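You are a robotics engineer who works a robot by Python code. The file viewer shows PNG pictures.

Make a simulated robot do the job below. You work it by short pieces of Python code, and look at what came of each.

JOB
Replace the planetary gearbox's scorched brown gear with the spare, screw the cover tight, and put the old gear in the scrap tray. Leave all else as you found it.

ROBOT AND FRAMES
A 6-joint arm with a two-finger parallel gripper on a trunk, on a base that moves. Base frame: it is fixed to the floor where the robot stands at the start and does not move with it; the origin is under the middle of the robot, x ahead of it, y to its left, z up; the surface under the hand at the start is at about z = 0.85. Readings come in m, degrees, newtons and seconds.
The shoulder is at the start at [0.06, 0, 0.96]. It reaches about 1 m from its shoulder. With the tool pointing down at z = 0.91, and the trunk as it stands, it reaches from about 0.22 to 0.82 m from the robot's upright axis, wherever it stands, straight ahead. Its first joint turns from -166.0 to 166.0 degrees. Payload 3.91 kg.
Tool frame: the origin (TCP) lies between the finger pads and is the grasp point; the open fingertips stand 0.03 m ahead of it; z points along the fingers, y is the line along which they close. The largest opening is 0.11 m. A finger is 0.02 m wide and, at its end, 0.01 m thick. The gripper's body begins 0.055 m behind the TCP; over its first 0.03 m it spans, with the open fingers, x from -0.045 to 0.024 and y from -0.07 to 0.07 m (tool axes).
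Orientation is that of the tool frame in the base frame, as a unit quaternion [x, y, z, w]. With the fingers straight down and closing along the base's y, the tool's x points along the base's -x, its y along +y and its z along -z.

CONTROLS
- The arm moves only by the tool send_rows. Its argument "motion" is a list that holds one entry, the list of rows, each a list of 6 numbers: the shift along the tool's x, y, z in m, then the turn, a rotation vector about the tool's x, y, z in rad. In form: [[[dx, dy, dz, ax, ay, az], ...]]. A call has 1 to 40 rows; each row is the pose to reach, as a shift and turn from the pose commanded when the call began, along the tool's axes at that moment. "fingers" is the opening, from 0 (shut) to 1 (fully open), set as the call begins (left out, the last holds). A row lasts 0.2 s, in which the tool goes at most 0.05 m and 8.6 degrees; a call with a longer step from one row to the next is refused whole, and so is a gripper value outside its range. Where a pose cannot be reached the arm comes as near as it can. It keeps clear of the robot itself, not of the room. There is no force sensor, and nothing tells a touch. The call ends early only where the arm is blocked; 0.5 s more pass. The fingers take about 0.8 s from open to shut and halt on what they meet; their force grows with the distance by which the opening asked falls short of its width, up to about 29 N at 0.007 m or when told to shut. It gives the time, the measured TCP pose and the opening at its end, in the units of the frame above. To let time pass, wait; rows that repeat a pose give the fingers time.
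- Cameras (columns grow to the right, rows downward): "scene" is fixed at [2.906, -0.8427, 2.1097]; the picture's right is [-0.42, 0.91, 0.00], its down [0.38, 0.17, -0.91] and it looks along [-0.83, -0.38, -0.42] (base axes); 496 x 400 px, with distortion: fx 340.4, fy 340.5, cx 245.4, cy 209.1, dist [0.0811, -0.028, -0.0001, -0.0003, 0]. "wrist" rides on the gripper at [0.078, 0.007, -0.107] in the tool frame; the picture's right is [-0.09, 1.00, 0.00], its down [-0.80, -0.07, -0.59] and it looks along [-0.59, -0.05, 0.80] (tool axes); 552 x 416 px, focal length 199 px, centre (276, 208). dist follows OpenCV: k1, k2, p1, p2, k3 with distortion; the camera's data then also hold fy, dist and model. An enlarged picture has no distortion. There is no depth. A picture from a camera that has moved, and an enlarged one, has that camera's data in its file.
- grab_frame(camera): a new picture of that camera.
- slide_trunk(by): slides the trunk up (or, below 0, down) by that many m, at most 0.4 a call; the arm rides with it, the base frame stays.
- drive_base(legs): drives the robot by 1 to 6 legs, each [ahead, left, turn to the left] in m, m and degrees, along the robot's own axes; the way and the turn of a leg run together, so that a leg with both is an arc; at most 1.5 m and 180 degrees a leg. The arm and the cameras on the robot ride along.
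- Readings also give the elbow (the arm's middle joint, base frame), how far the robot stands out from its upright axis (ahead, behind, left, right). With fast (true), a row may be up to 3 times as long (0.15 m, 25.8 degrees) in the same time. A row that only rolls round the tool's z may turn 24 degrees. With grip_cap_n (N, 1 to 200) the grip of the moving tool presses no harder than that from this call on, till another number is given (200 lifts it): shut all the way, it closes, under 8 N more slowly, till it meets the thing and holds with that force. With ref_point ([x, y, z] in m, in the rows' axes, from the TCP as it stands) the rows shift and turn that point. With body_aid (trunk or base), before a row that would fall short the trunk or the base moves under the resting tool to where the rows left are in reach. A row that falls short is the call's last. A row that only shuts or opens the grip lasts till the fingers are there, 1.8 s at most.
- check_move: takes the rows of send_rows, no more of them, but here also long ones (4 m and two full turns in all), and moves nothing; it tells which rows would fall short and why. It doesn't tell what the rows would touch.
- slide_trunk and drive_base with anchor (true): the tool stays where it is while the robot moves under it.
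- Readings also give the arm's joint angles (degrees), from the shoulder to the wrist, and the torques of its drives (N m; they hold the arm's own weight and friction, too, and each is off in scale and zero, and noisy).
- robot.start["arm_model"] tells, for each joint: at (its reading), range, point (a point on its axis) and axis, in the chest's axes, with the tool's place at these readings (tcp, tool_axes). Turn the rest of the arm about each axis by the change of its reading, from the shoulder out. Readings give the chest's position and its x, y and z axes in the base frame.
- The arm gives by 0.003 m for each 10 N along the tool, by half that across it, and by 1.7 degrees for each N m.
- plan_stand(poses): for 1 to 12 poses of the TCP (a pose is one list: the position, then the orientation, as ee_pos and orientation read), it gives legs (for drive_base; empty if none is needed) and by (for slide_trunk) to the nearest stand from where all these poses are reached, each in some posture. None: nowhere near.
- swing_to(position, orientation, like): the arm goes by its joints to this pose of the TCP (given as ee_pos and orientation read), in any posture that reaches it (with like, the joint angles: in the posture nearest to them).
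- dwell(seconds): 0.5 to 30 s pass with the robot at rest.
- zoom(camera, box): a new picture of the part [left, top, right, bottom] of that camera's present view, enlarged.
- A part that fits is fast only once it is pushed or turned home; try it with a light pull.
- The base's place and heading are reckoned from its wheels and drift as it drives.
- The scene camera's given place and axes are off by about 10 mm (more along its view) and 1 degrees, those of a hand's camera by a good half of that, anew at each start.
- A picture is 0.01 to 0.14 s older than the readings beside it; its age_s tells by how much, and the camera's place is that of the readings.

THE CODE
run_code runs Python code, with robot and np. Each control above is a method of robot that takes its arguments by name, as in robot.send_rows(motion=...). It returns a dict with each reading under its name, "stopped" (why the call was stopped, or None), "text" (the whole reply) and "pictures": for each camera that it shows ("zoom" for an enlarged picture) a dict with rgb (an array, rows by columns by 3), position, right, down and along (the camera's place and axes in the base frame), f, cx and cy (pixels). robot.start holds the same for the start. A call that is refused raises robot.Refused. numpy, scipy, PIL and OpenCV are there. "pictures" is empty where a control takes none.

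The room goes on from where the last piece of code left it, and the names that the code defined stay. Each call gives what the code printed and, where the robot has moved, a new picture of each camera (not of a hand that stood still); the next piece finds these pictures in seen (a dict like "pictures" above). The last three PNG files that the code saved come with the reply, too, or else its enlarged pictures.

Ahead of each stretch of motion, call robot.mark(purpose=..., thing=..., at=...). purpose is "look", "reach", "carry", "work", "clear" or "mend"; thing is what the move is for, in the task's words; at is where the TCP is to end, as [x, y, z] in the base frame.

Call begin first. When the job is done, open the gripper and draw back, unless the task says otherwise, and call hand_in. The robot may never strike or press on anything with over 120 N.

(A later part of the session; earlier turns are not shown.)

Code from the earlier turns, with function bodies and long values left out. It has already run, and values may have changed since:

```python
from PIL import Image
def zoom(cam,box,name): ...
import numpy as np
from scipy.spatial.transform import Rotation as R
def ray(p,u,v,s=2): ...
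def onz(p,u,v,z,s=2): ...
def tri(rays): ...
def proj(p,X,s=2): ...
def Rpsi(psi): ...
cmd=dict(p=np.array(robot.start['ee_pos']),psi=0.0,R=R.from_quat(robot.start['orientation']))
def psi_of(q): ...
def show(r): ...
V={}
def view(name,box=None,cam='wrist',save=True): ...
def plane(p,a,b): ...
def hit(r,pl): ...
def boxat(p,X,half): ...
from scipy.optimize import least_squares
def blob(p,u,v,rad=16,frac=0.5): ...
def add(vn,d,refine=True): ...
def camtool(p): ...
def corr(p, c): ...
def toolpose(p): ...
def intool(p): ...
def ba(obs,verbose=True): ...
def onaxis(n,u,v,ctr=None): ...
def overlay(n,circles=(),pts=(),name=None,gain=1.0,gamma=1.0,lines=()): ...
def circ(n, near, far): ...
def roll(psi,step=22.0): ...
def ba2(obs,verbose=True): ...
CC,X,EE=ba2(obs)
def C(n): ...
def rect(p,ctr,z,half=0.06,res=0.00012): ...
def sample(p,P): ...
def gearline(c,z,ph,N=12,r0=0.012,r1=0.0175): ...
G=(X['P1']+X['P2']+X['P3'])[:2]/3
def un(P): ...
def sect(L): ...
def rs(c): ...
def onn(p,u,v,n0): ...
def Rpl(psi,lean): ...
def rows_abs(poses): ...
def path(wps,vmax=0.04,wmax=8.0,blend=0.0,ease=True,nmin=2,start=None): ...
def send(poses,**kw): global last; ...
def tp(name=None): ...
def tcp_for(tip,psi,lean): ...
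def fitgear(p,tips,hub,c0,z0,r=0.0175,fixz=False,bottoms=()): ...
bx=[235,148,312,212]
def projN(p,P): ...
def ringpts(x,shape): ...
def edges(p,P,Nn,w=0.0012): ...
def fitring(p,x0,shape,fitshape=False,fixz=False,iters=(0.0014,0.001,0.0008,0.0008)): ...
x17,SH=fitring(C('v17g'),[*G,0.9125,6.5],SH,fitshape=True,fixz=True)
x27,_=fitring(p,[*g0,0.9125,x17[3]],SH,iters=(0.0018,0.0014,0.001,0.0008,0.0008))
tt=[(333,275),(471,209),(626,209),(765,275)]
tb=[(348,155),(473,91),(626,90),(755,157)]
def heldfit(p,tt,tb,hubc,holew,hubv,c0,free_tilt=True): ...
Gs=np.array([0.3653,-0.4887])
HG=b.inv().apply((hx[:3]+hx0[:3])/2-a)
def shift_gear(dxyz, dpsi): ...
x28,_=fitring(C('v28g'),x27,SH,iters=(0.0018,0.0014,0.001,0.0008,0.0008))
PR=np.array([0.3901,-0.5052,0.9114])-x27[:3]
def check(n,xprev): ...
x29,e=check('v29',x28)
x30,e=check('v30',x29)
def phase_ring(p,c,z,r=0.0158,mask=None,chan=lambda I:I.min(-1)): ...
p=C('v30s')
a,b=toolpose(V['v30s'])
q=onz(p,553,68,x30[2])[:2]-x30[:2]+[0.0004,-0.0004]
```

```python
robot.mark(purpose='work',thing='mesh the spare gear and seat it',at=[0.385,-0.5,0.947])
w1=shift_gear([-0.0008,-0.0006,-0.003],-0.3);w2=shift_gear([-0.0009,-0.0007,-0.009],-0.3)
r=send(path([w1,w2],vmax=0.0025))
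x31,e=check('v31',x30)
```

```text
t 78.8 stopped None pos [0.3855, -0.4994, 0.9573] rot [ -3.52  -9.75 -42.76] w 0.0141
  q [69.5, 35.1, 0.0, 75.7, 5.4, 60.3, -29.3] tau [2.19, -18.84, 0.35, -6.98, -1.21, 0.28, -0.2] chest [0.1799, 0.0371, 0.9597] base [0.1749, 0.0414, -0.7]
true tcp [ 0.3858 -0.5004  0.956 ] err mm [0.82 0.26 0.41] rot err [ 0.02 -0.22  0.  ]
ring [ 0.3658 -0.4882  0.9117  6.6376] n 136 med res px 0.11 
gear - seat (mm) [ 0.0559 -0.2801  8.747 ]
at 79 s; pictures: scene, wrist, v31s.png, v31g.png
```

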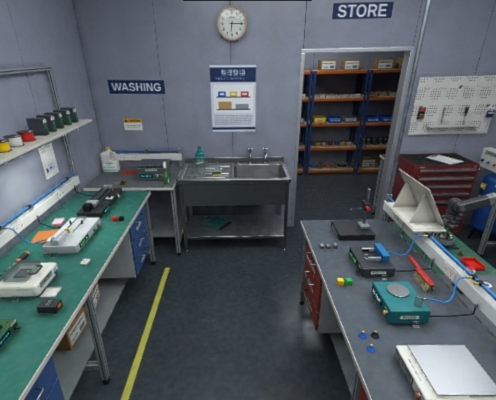

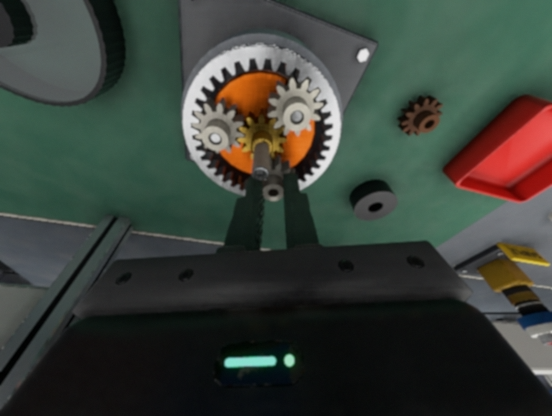

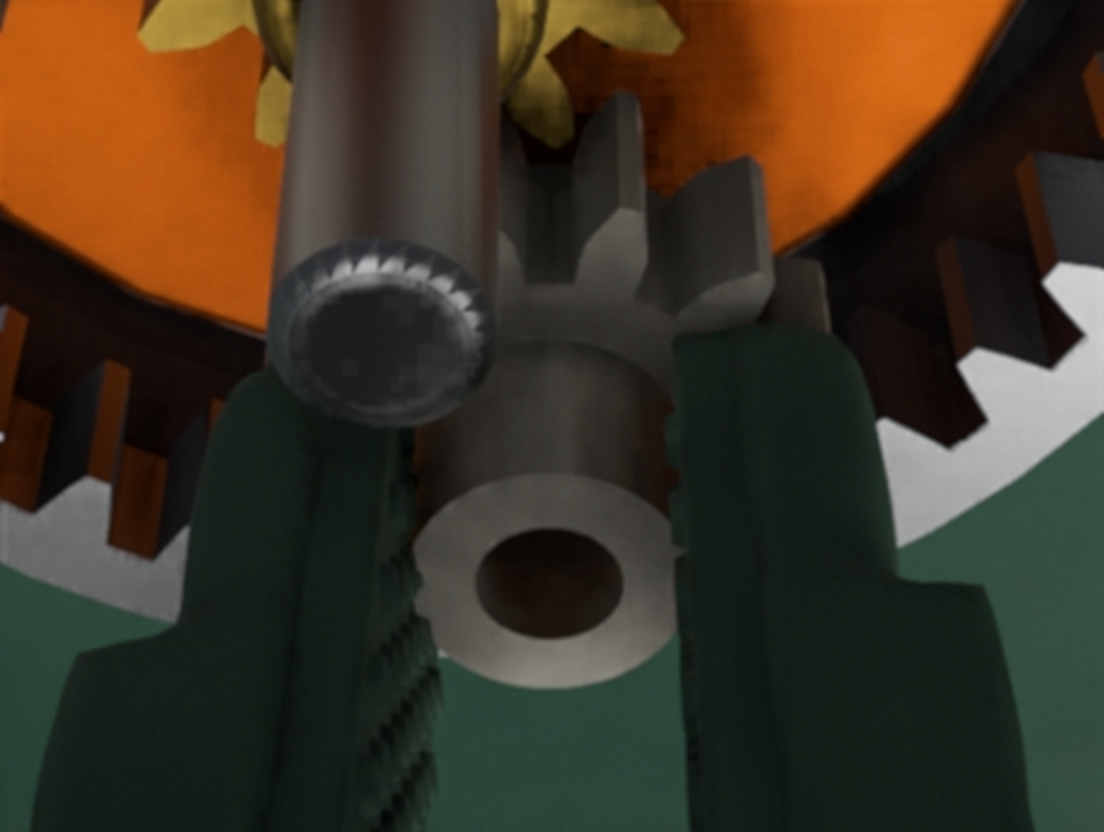

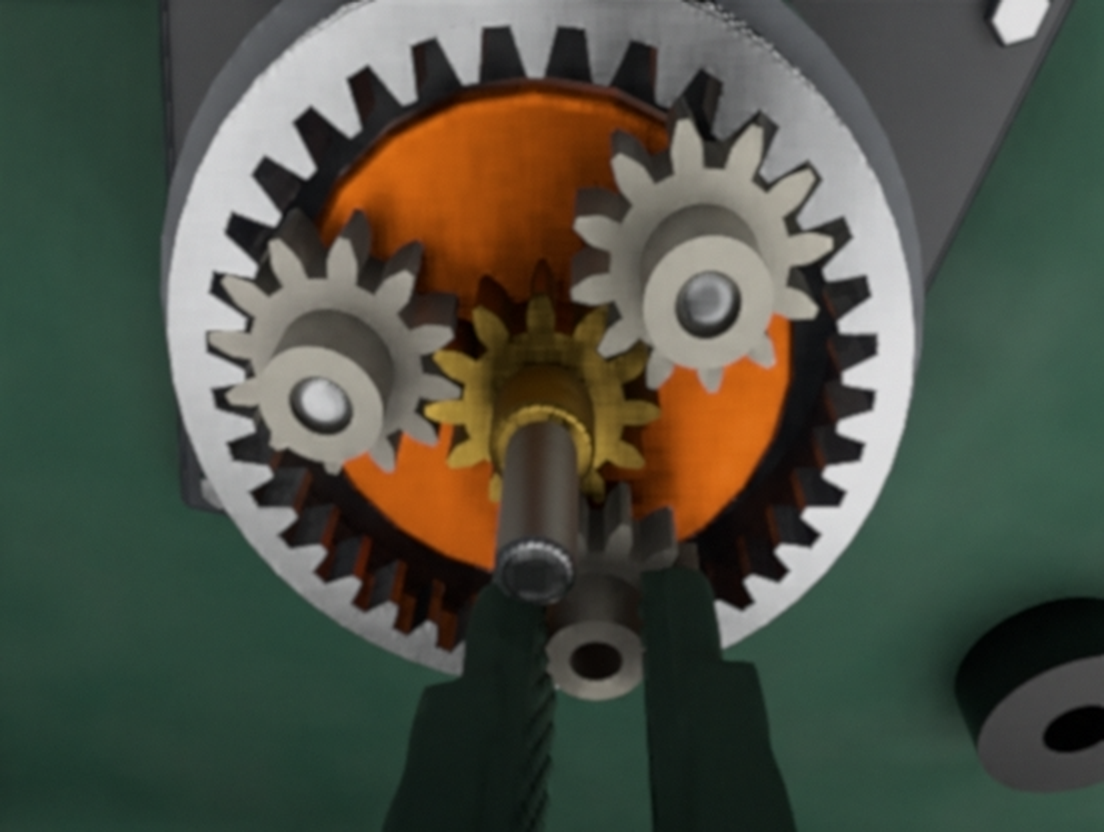

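```python
r=send(path([shift_gear([-0.0002,0,-0.0115],0)],vmax=0.003))
x32,e=check('v32',x31)
```

```text
t 80.3 stopped None pos [0.3852, -0.5005, 0.9478] rot [ -3.64  -9.63 -42.76] w 0.0141
  q [69.6, 35.9, 0.0, 76.1, 5.4, 59.1, -29.5] tau [1.82, -15.46, 0.84, -6.33, -1.11, -0.19, -0.16] chest [0.1799, 0.0377, 0.9598] base [0.1749, 0.0414, -0.7]
true tcp [ 0.3853 -0.5007  0.9469] err mm [ 0.52 -0.04  2.9 ] rot err [ 0.06 -0.07 -0.05]
ring [ 0.3656 -0.4876  0.9123  6.5645] n 130 med res px 0.12 
gear - seat (mm) [-0.3573 -1.1907 -0.9198]
at 80 s; pictures: scene, wrist, v32s.png, v32g.png
```

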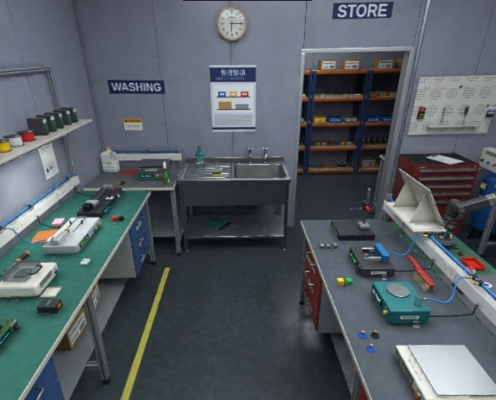

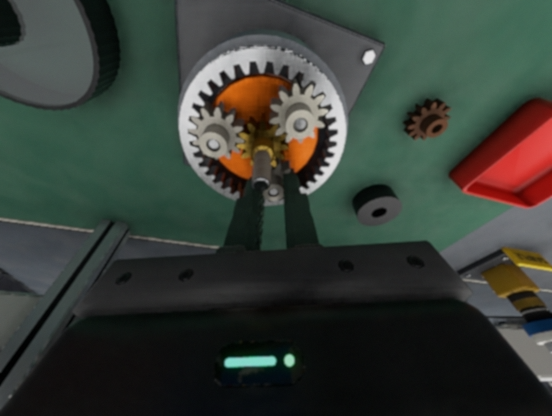

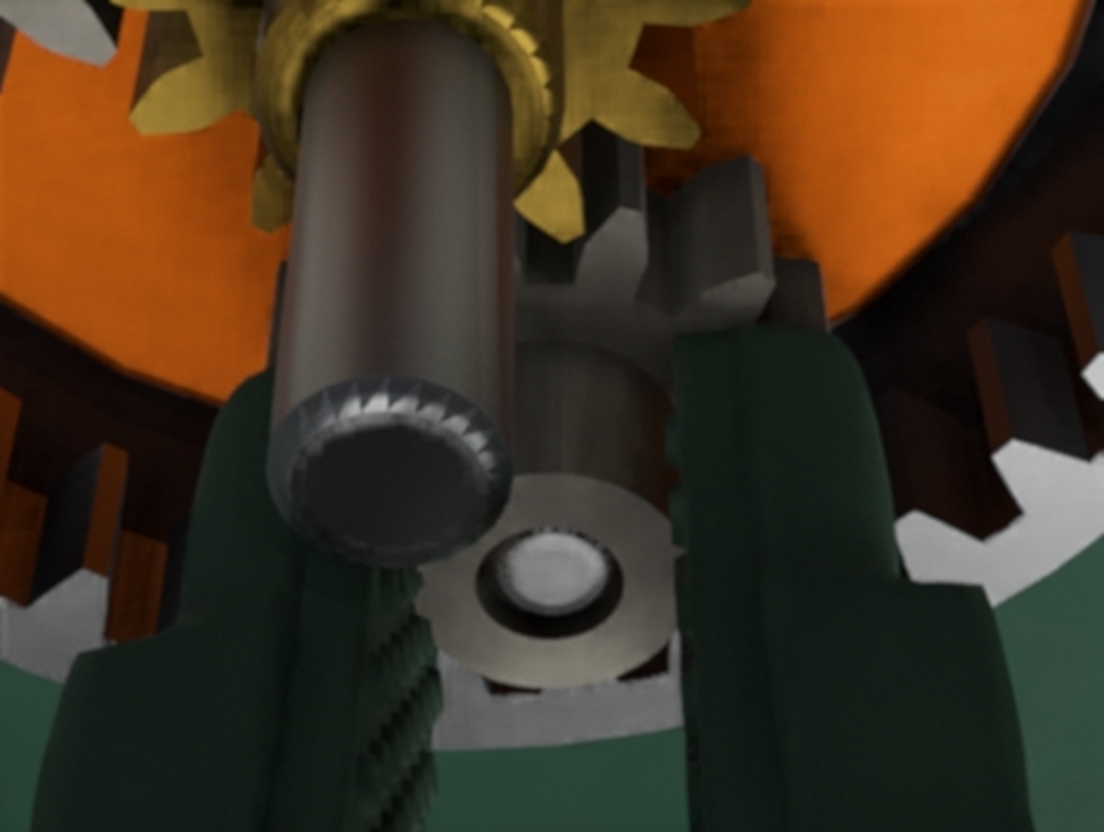

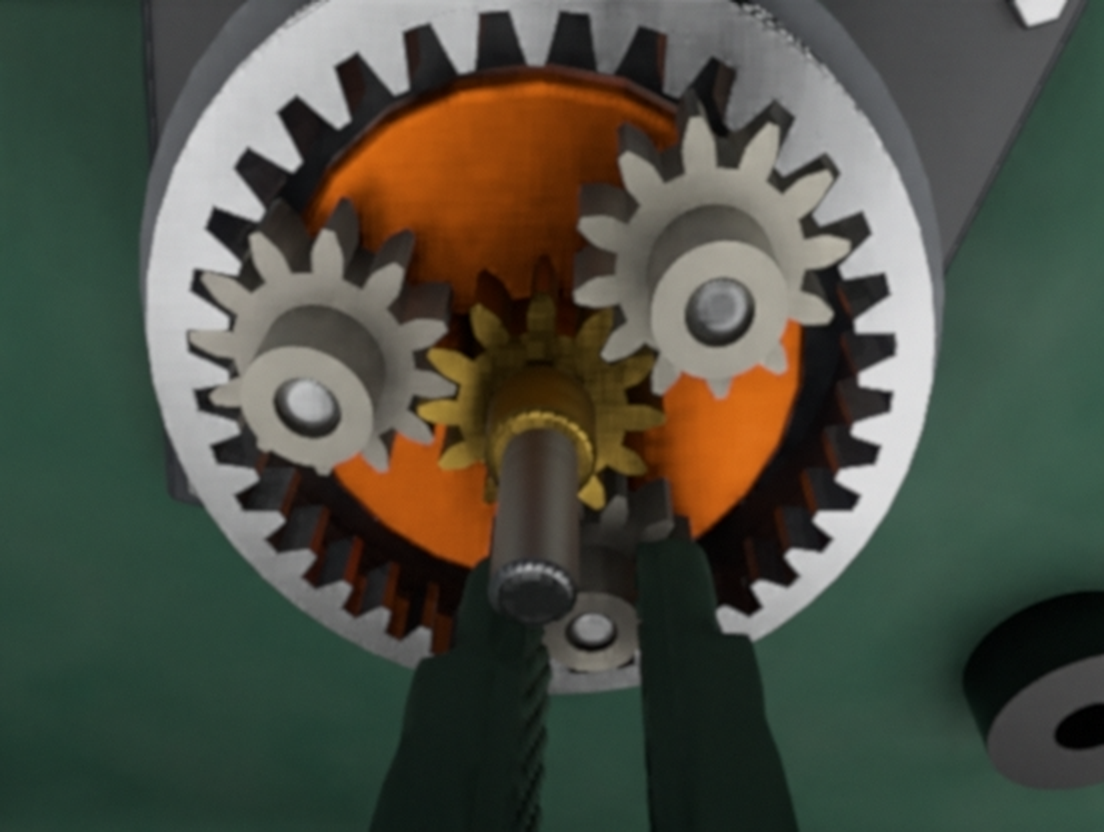

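```python
robot.mark(purpose='clear',thing='spare gear',at=[0.385,-0.5,0.995])
p0=cmd['p']+[0,0,0.003]
sv=cmd['p'].copy()
ps=[(p0,cmd['psi'],10)]*3+path([(*(p0+[0,0,0.05]),-35,4)],vmax=0.02,start=[*p0,cmd['psi'],10])
r=send(ps,fingers=0.27)
p=view('v33');tp('v33');view('v33g',boxat(p,(*Gs,0.91),70));view('v33w',boxat(p,(*Gs,0.91),90),save=False)
x33,_=fitring(C('v33w'),x32,SH,iters=(0.0018,0.0014,0.001,0.0008,0.0008))
Image.fromarray(rect(C('v33w'),x33[:2],x33[2])).save('rect.png')
```

```text
t 82.2 stopped None pos [0.3855, -0.5006, 0.9985] rot [ -1.4   -3.96 -35.04] w 0.0298
  q [68.6, 34.9, 0.0, 69.0, 2.2, 72.4, -34.6] tau [1.96, -20.28, 0.88, -8.24, -1.16, -0.25, -0.24] chest [0.1798, 0.0373, 0.9597] base [0.1748, 0.0414, -0.7]
true tcp [ 0.3857 -0.5009  0.998 ] err mm [ 0.89 -0.23  0.93] rot err [-0.3  -0.01  0.  ]
ring [ 0.366  -0.4877  0.9116  6.5964] n 202 med res px 0.11
at 82 s; pictures: scene, wrist, v33.png, v33g.png, rect.png
```

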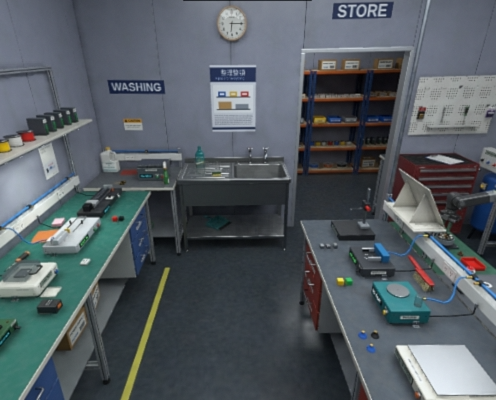

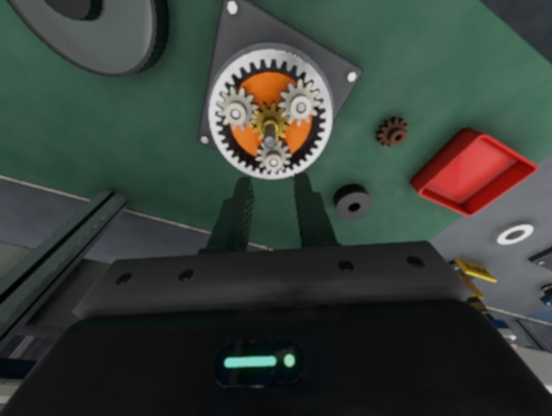

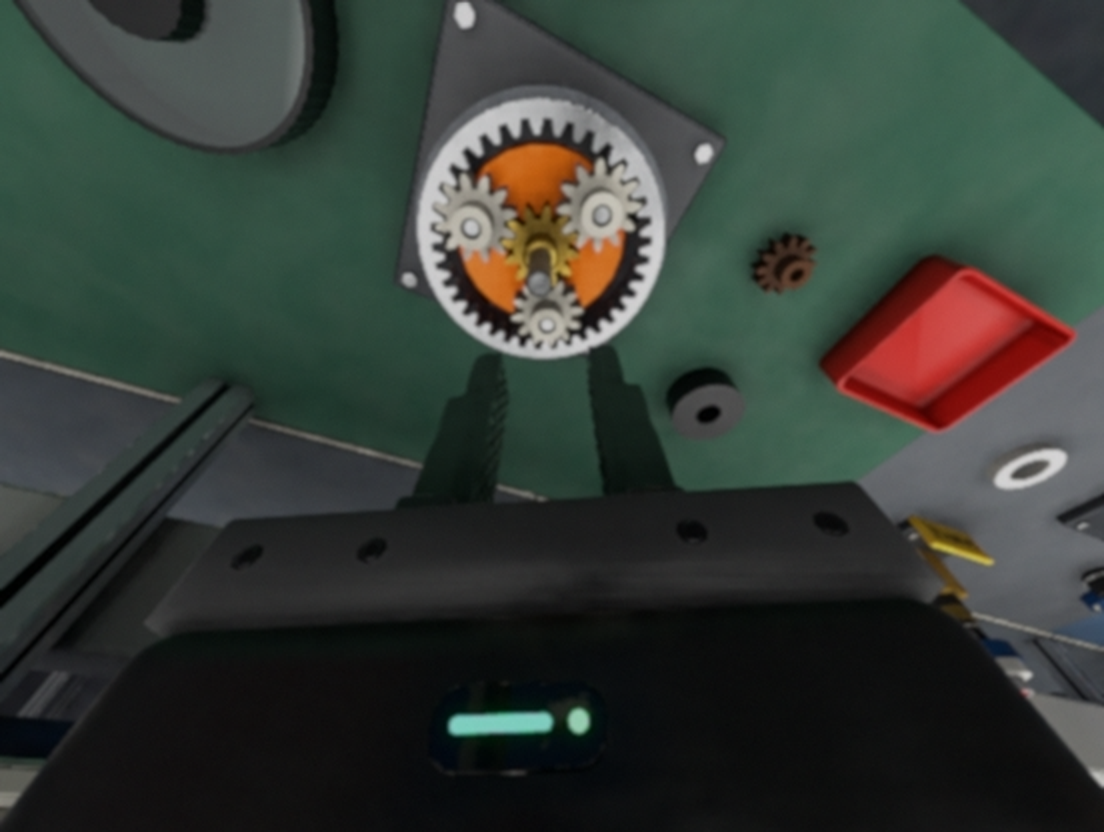

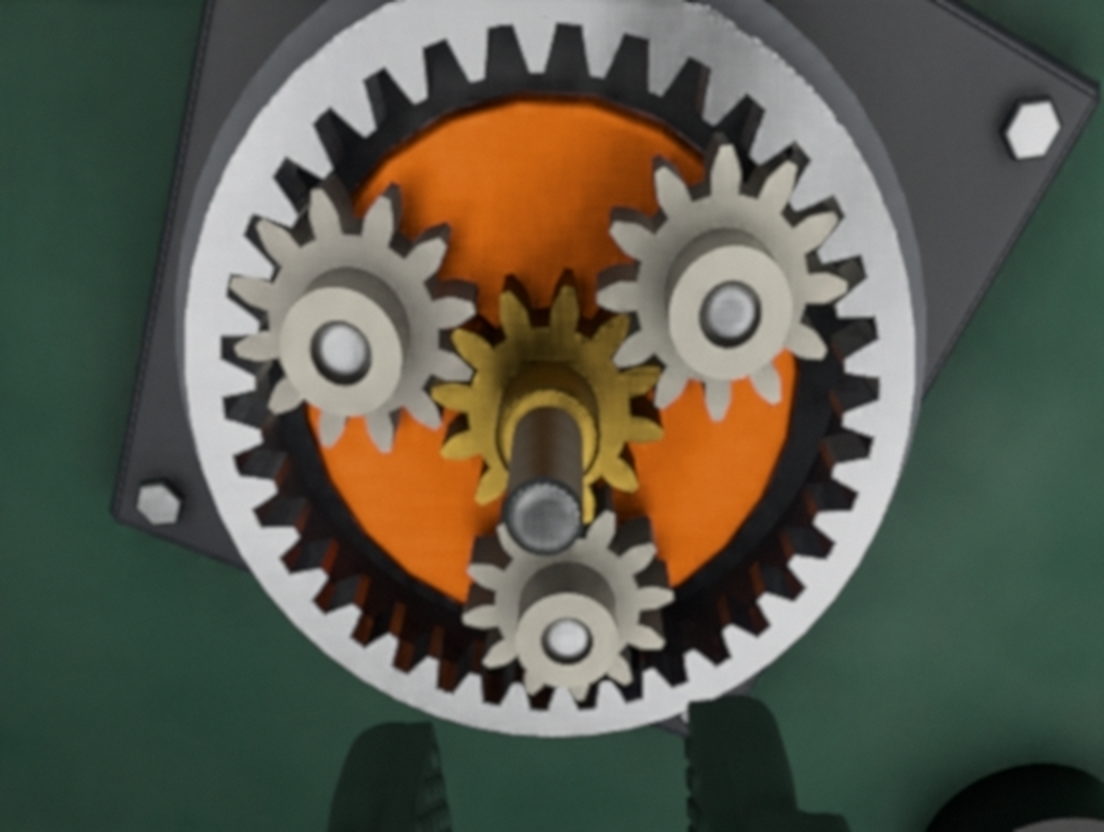

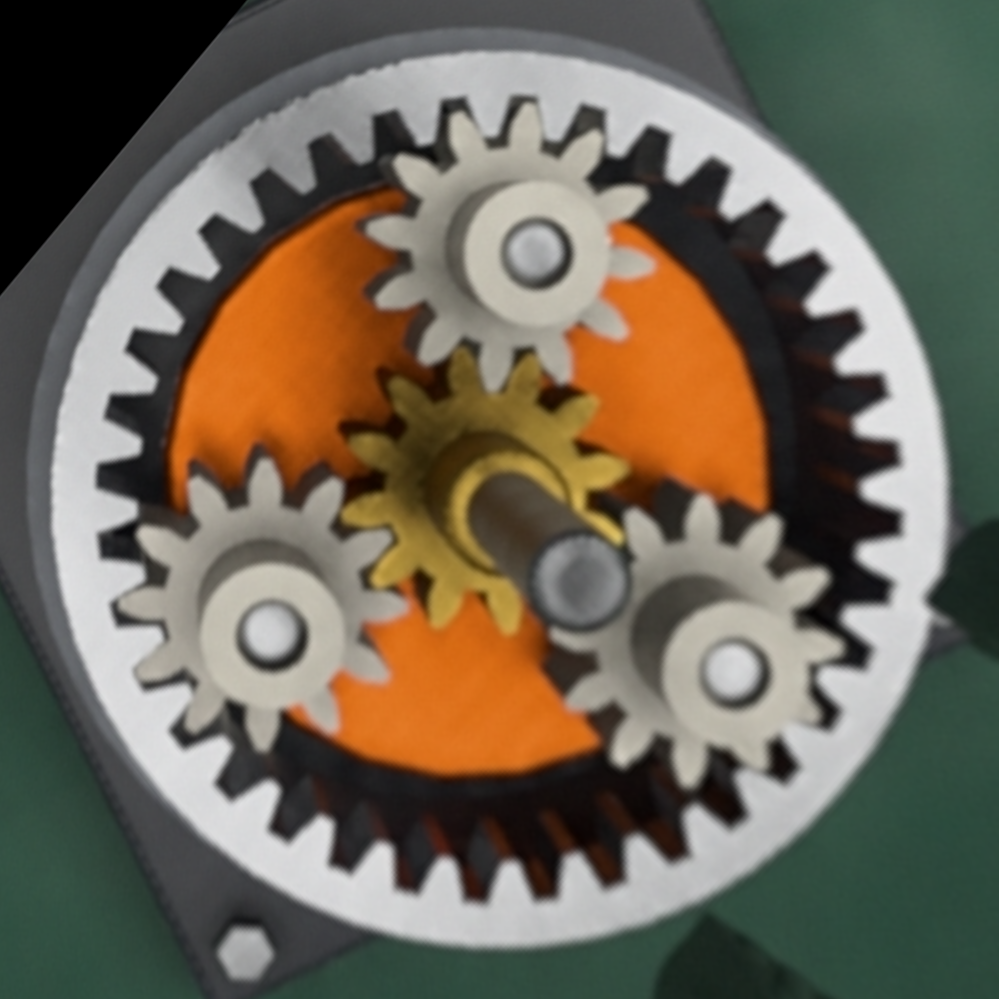

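```python
G2=np.mean([x[:2] for x in (x28,x29,x30,x31,x32,x33)],0)+[-0.0004,0.0004];print(G2)
print('cover rim near edge',onz(C('v33'),230,152,0.876))
CV2=np.array([0.2045,-0.5405])+(G2-G)
robot.mark(purpose='reach',thing='gearbox cover',at=[CV2[0],CV2[1],0.909])
ps=path([(0.33,-0.49,1.005,0,0),(*CV2,0.995,50,0),(*CV2,0.94,70,0)],blend=0.03)
print(robot.check_move(motion=[rows_abs(ps)])['text'])
r=send(ps,fingers=0.55)
p=view('v34');tp('v34');view('v34c',boxat(p,(*CV2,0.88),78));view('v34g',boxat(p,(*G2,0.92),60))
```

```text
[ 0.3655 -0.4878]
cover rim near edge [ 0.2488 -0.5749  0.876 ]
every row is in reach
t 85.7 stopped None pos [0.2045, -0.5419, 0.9406] rot [ 0.12  0.   70.3 ] w 0.06
  q [86.6, 42.4, 0.0, 66.6, -0.1, 71.0, -157.4] tau [0.53, -22.47, 0.8, -8.09, -1.11, -0.21, -0.22] chest [0.1792, 0.037, 0.9597] base [0.1748, 0.0414, -0.7]
true tcp [ 0.2041 -0.5414  0.9387] err mm [-0.8   0.72 -1.3 ] rot err [0.06 0.13 0.42]
at 86 s; pictures: scene, wrist, v34.png, v34c.png, v34g.png
```

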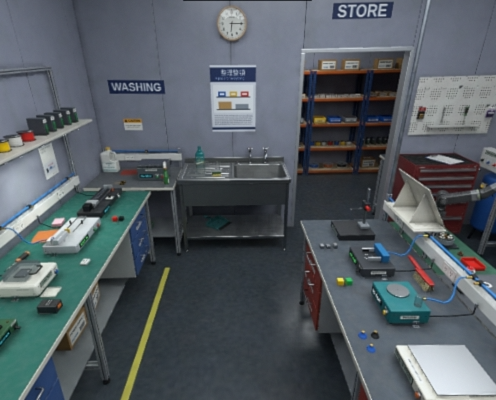

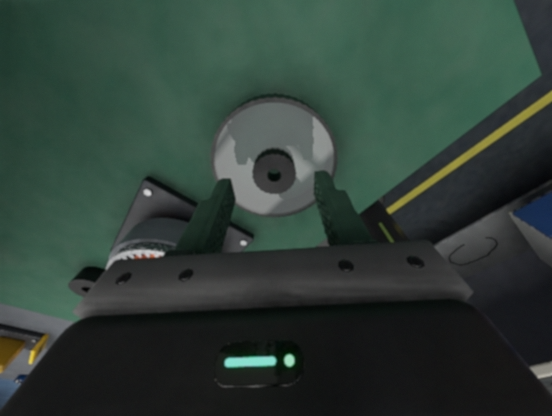

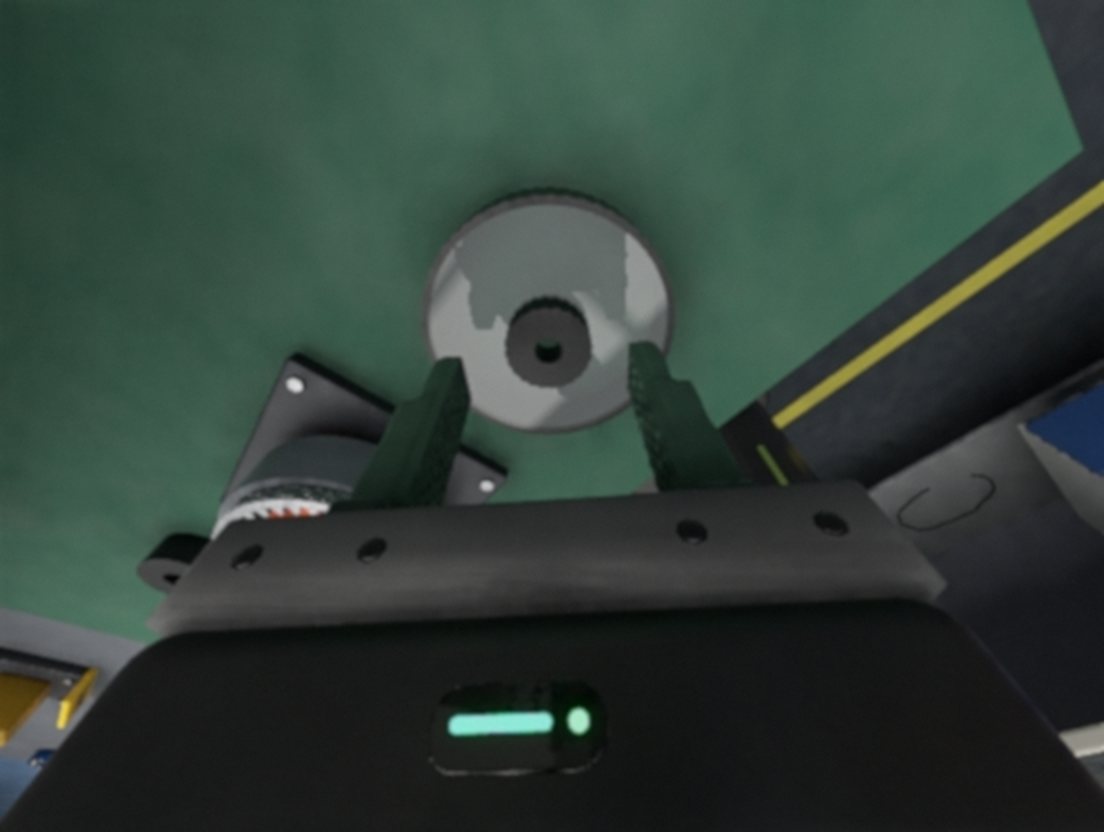

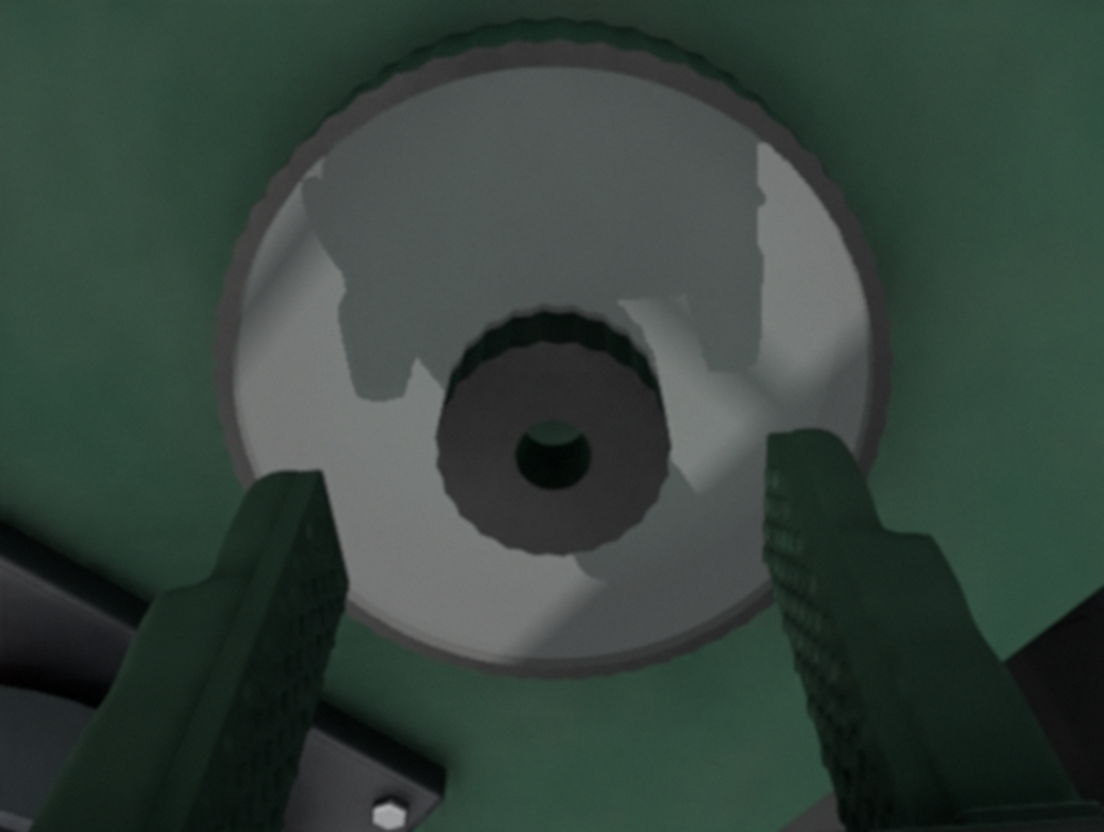

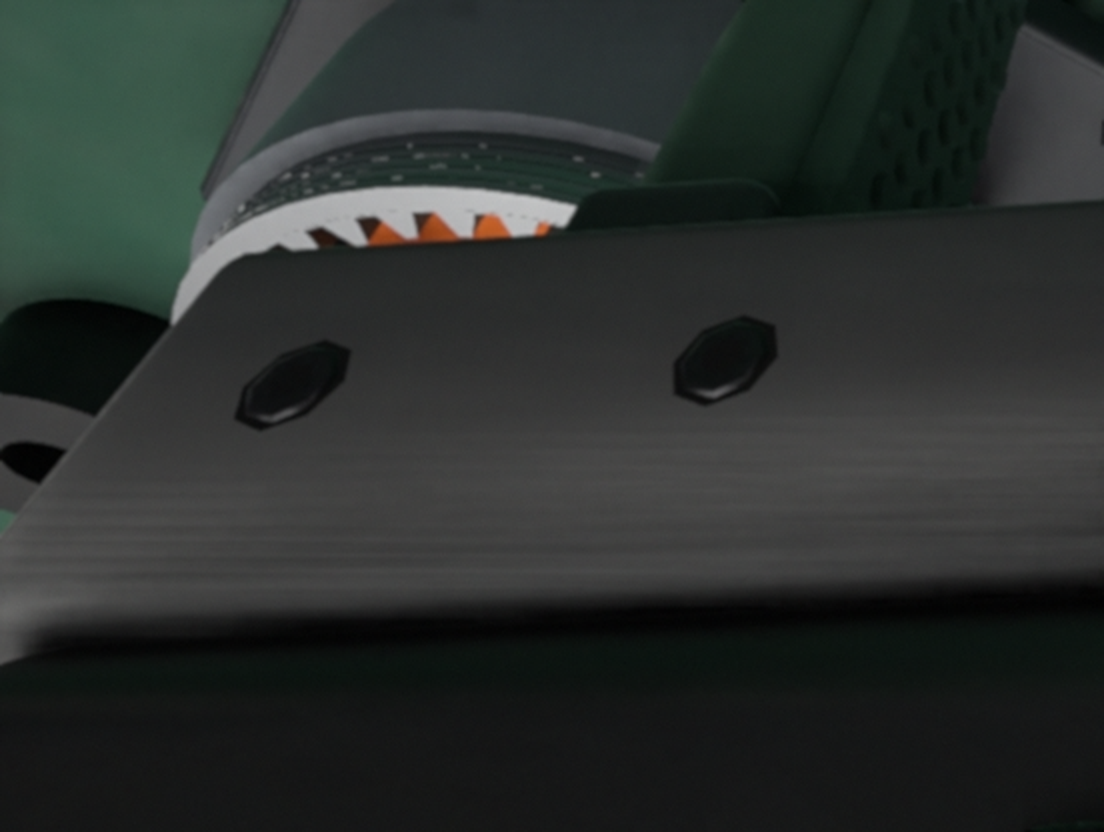

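```python
tcirc=np.radians(np.arange(0,360,1));circ3=np.c_[np.cos(tcirc),np.sin(tcirc),0*tcirc]
def ext(p,c,r_):
    H=(projN(p,np.array(c)+circ3*r_)+.5)*2-.5;return np.array([H[:,0].min(),H[:,0].max(),H[:,1].min(),H[:,1].max()])
def coverfit(p,rim,knob,c0):
    def res(x): return np.r_[ext(p,x,0.0564)-rim,ext(p,x+[0,0,0.014],0.0187)-knob]
    s=least_squares(res,np.array(c0,float),x_scale=0.001);print('cover top',s.x,s.fun.round(1));return s.x
cv16=coverfit(C('v16c'),(156,931,81,785),(408,678,432,667),[0.2045,-0.54,0.875]);a,b=toolpose(V['v16c']);print('first hold, in tool',b.inv().apply(cv16-a))
cv=coverfit(C('v34c'),(215,892,40,680),(436,671,341,556),[*CV2,0.875]);a,b=toolpose(V['v34c']);print(cv-a)
d=cv-a+[0,0,0.0345];print(d)
r=send(path([(*(cmd['p']+d),72,0)],vmax=0.012))
r=send([(cmd['p'],cmd['psi'])],fingers=0.0)
tp();view('v35c',[190,85,360,245])
```

```text
cover top [ 0.2041 -0.5397  0.8739] [-1.1  0.4  1.  -0.7 -0.8  1.4  0.4 -1.2]
first hold, in tool [ 0.0006 -0.      0.0349]
cover top [ 0.2041 -0.54    0.8733] [-0.7 -0.1  0.1 -1.1 -0.2  1.   0.7  0. ]
[-0.0001  0.0015 -0.0654]
[-0.0001  0.0015 -0.0309]
t 87.0 stopped None pos [0.2049, -0.5398, 0.9099] rot [-0.37  0.   71.93] w 0.06
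  q [86.7, 44.0, 0.0, 69.3, 0.2, 66.4, -159.1] tau [1.14, -22.36, 0.72, -8.52, -1.0, -0.15, -0.23] chest [0.1792, 0.0369, 0.9597] base [0.1748, 0.0414, -0.7]
t 88.2 stopped None pos [0.2052, -0.5395, 0.9101] rot [-0.25 -0.12 71.93] w 0.0373
  q [86.7, 44.0, 0.0, 69.3, 0.3, 66.5, -159.1] tau [0.84, -21.56, 0.57, -7.17, -1.14, -0.18, -0.14] chest [0.1792, 0.0374, 0.9605] base [0.1748, 0.0414, -0.7]
true tcp [ 0.2045 -0.5393  0.9093] err mm [-0.37  1.43  0.17] rot err [-0.14 -0.24 -0.04]
at 88 s; pictures: scene, wrist, v35c.png
```

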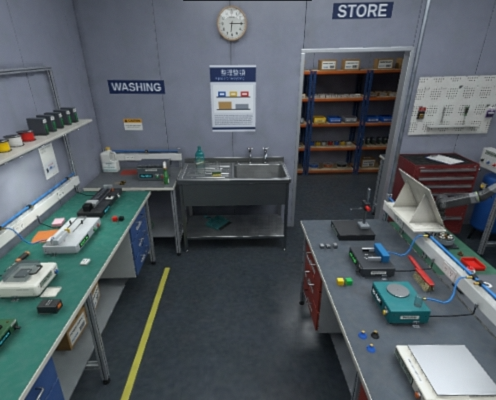

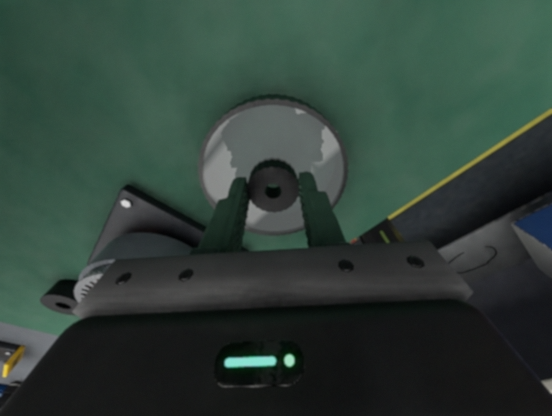

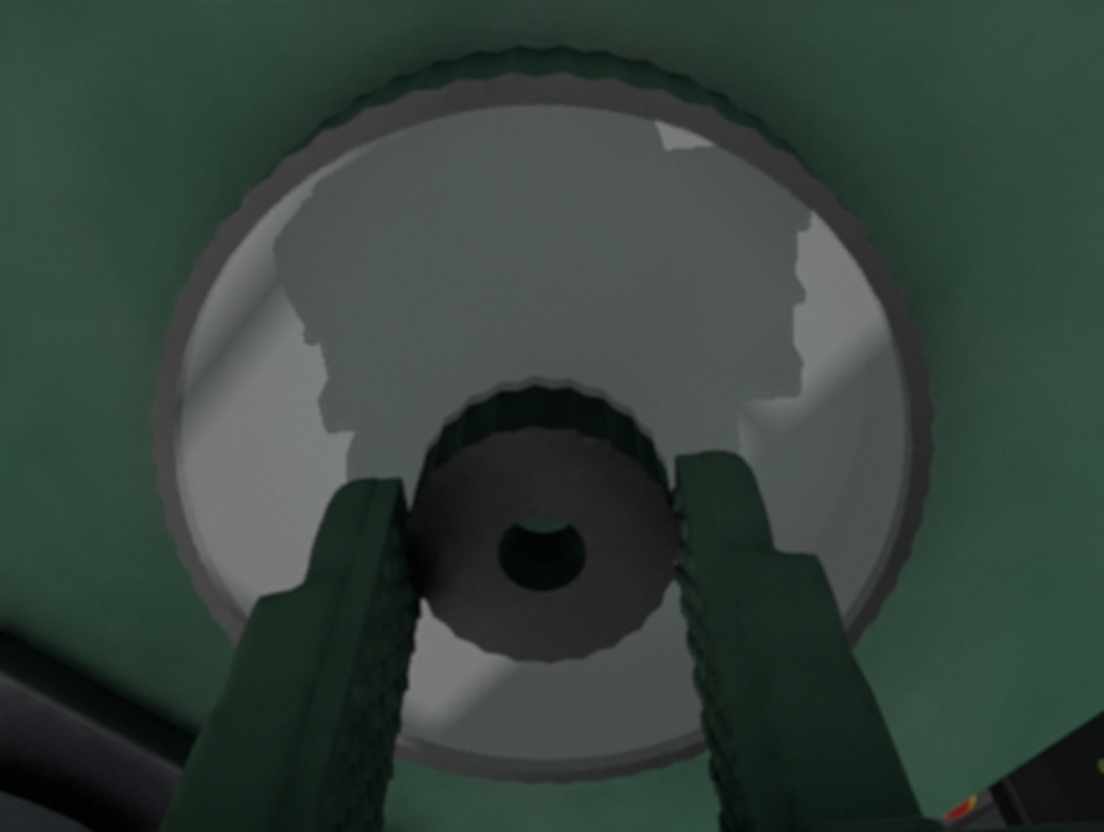

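```python
cv=coverfit(C('v35c'),(153,934,72,783),(407,678,427,663),[*CV2,0.875]);a,b=toolpose(V['v35c']);HC=b.inv().apply(cv-a);print(HC)
off=Rpl(93,0).apply(HC);tg=G2-off[:2]
robot.mark(purpose='carry',thing='gearbox cover, onto the gearbox',at=[tg[0],tg[1],0.97])
ps=path([(*cmd['p'][:2],1.045,76,0),(*tg,1.045,93,0),(*tg,0.999,93,0)],blend=0.022,vmax=0.03)
print(robot.check_move(motion=[rows_abs(ps)])['text'])
r=send(ps)
p=view('v36',save=False);tp('v36');view('v36c',[190,85,360,245]);view('v36w',[180,50,370,240])
x36,_=fitring(C('v36c'),[*G2,0.912,6.6],SH,iters=(0.0018,0.0014,0.001,0.0008,0.0008))
```

```text
cover top [ 0.2041 -0.5409  0.8748] [-0.4  0.   1.  -0.3 -1.3  1.7 -0.5 -0.4]
[0.0016 0.     0.0345]
every row is in reach
t 91.2 stopped None pos [0.3667, -0.4853, 1.0002] rot [-0.13 -0.38 92.84] w 0.0373
  q [69.2, 34.0, 0.0, 70.4, 0.3, 75.7, -162.5] tau [1.55, -19.88, 0.97, -8.56, -1.18, -0.26, -0.24] chest [0.1795, 0.038, 0.9609] base [0.1748, 0.0414, -0.7]
true tcp [ 0.3656 -0.4852  1.001 ] err mm [0.15 1.06 1.99] rot err [ 0.2  -0.3  -0.01]
numpy/_core/fromnumeric.py:3860: RuntimeWarning: Mean of empty slice.
  return _methods._mean(a, axis=axis, dtype=dtype,
numpy/_core/_methods.py:144: RuntimeWarning: invalid value encountered in scalar divide
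  ret = ret.dtype.type(ret / rcount)
ring [ 0.3655 -0.4878  0.912   6.6   ] n 0 med res px nan
at 91 s; pictures: scene, wrist, v36c.png, v36w.png
```

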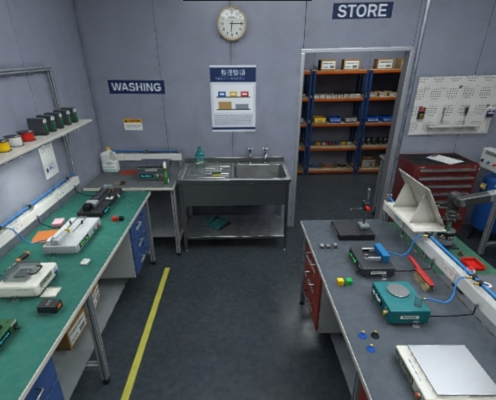

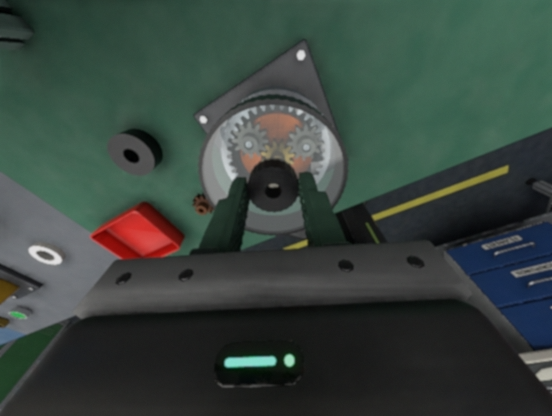

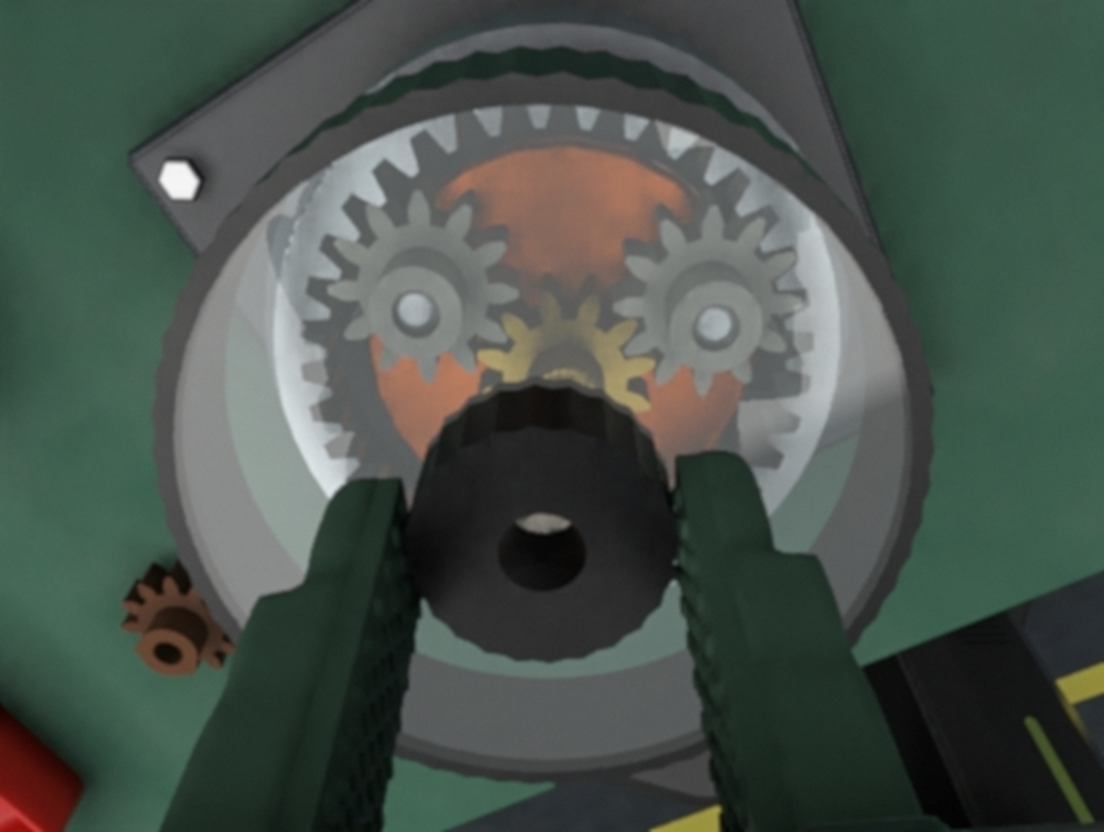

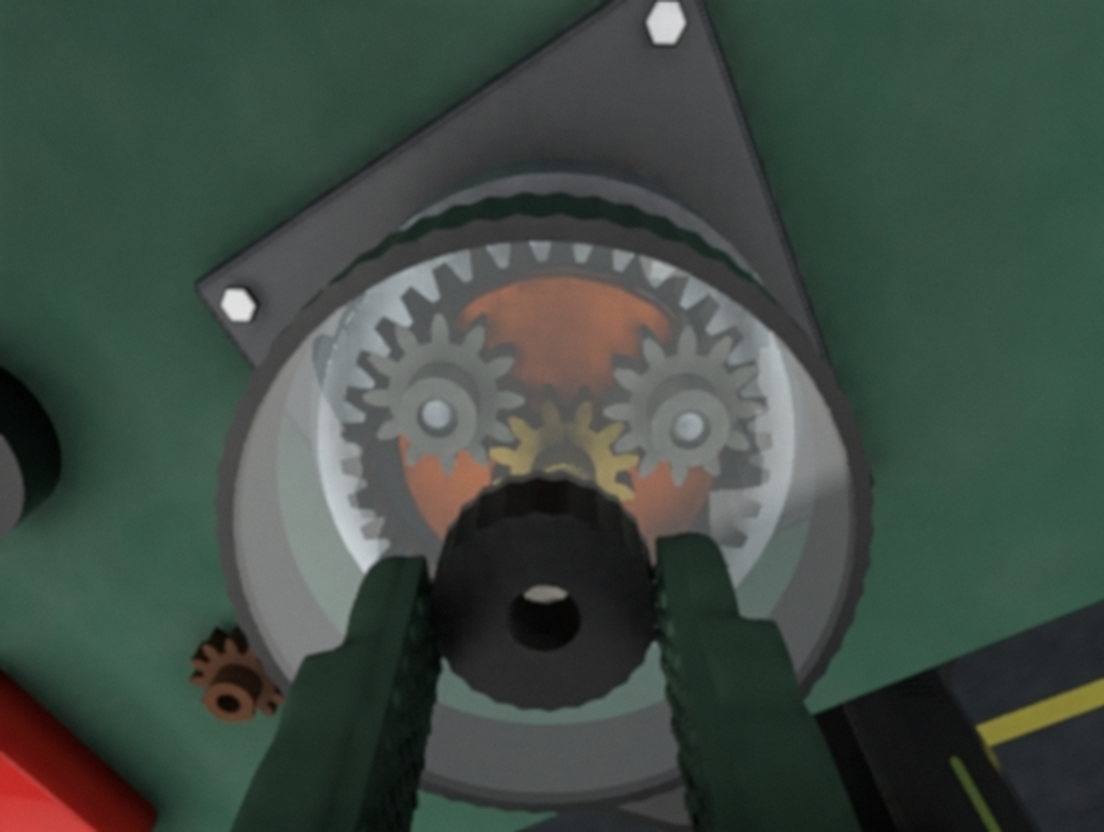

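```python
def edges(p,P,Nn,w=0.0012):
    s=np.linspace(-w,w,25);I=sample(p,P[:,None,:]+Nn[:,None,:]*s[None,:,None]).min(-1)
    lo=I[:,:4].mean(1);hi=I[:,-4:].mean(1);uv=projN(p,P);h,wd=p['rgb'].shape[:2]
    ok=(hi>110)&(lo>60)&(hi-lo>22)&(uv[:,0]>8)&(uv[:,0]<wd-8)&(uv[:,1]>8)&(uv[:,1]<h-8)
    fr=np.clip((I-lo[:,None])/np.maximum(hi-lo,1)[:,None],0,1);off=w-fr.mean(1)*2*w*25/24+w/24
    return projN(p,P+Nn*off[:,None]),ok
def locate(n,bolts,hubs):
    p=C(n);G0=np.r_[G,0]
    def res(x):
        Rz=R.from_euler('z',x[3]);Rc=R.from_euler('z',x[4]);e=[]
        for k,uv in bolts.items(): e+=list(proj(p,Rz.apply(X[k]-G0)+G0+x[:3])-uv)
        for k,uv in hubs.items(): e+=list(proj(p,Rc.apply(X[k]-G0)+G0+x[:3])-uv)
        return np.r_[e,x[3]*100]
    s=least_squares(res,np.zeros(5),x_scale=0.001);print('axis',G+s.x[:2],'dz',s.x[2].round(4),np.degrees(s.x[3:]).round(2),s.fun.round(1));return np.r_[G+s.x[:2],s.x[2]]
g=locate('v36w',dict(B3=(238,305),B1=(666,22)),dict(P3=(436,414),P1=(689,426)))
x36,_=fitring(C('v36c'),[*g[:2],0.9125+g[2],6.6],SH,iters=(0.0014,0.001,0.0008,0.0008))
a,b=toolpose(V['v36w']);cc=a+b.apply(HC);print('cover top',cc,'cover - axis mm',(cc[:2]-g[:2])*1000,(cc[:2]-x36[:2])*1000)
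```

```text
axis [ 0.3636 -0.4856] dz 0.0009 [ 0.39 -1.59] [ 0.8  1.1  1.2 -0.1 -1.3 -0.8 -0.4  0.1  0.7]
ring [ 0.3641 -0.4847  0.9133  6.7125] n 117 med res px 0.16 
cover top [ 0.3658 -0.4867  0.9665] cover - axis mm [ 2.2318 -1.0792] [ 1.696  -1.9469]
at 91 s; pictures: none, as the robot has not moved
```

```python
p1=cmd['p']+[-0.002,0.0013,-0.006];p2=cmd['p']+[-0.002,0.0013,-0.0225]
r=send(path([(*p1,95,0),(*p2,95,0)],vmax=0.005))
p=view('v37',save=False);tp('v37');view('v37c',[190,85,360,245]);view('v37w',[180,40,370,240])
x37,_=fitring(C('v37c'),x36,SH,iters=(0.0018,0.0014,0.001,0.0008,0.0008))
a,b=toolpose(V['v37w']);cc=a+b.apply(HC);print('cover top',cc,'cover - ring mm',(cc-x37[:3])*1000)
```

```text
t 92.9 stopped None pos [0.3633, -0.4834, 0.9775] rot [ 0.26 -0.13 95.11] w 0.0373
  q [69.2, 35.0, 0.0, 72.8, -0.1, 72.3, -164.6] tau [0.68, -20.18, 0.92, -8.31, -1.24, -0.24, -0.19] chest [0.1795, 0.038, 0.9609] base [0.1748, 0.0414, -0.7]
true tcp [ 0.3644 -0.4839  0.9759] err mm [ 1.02  1.02 -0.59] rot err [0.15 0.05 0.12]
ring [ 0.3654 -0.4855  0.9118  6.6559] n 103 med res px 0.18 
cover top [ 0.3646 -0.4854  0.9414] cover - ring mm [-0.8051  0.07   29.6728]
at 93 s; pictures: scene, wrist, v37c.png, v37w.png
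```

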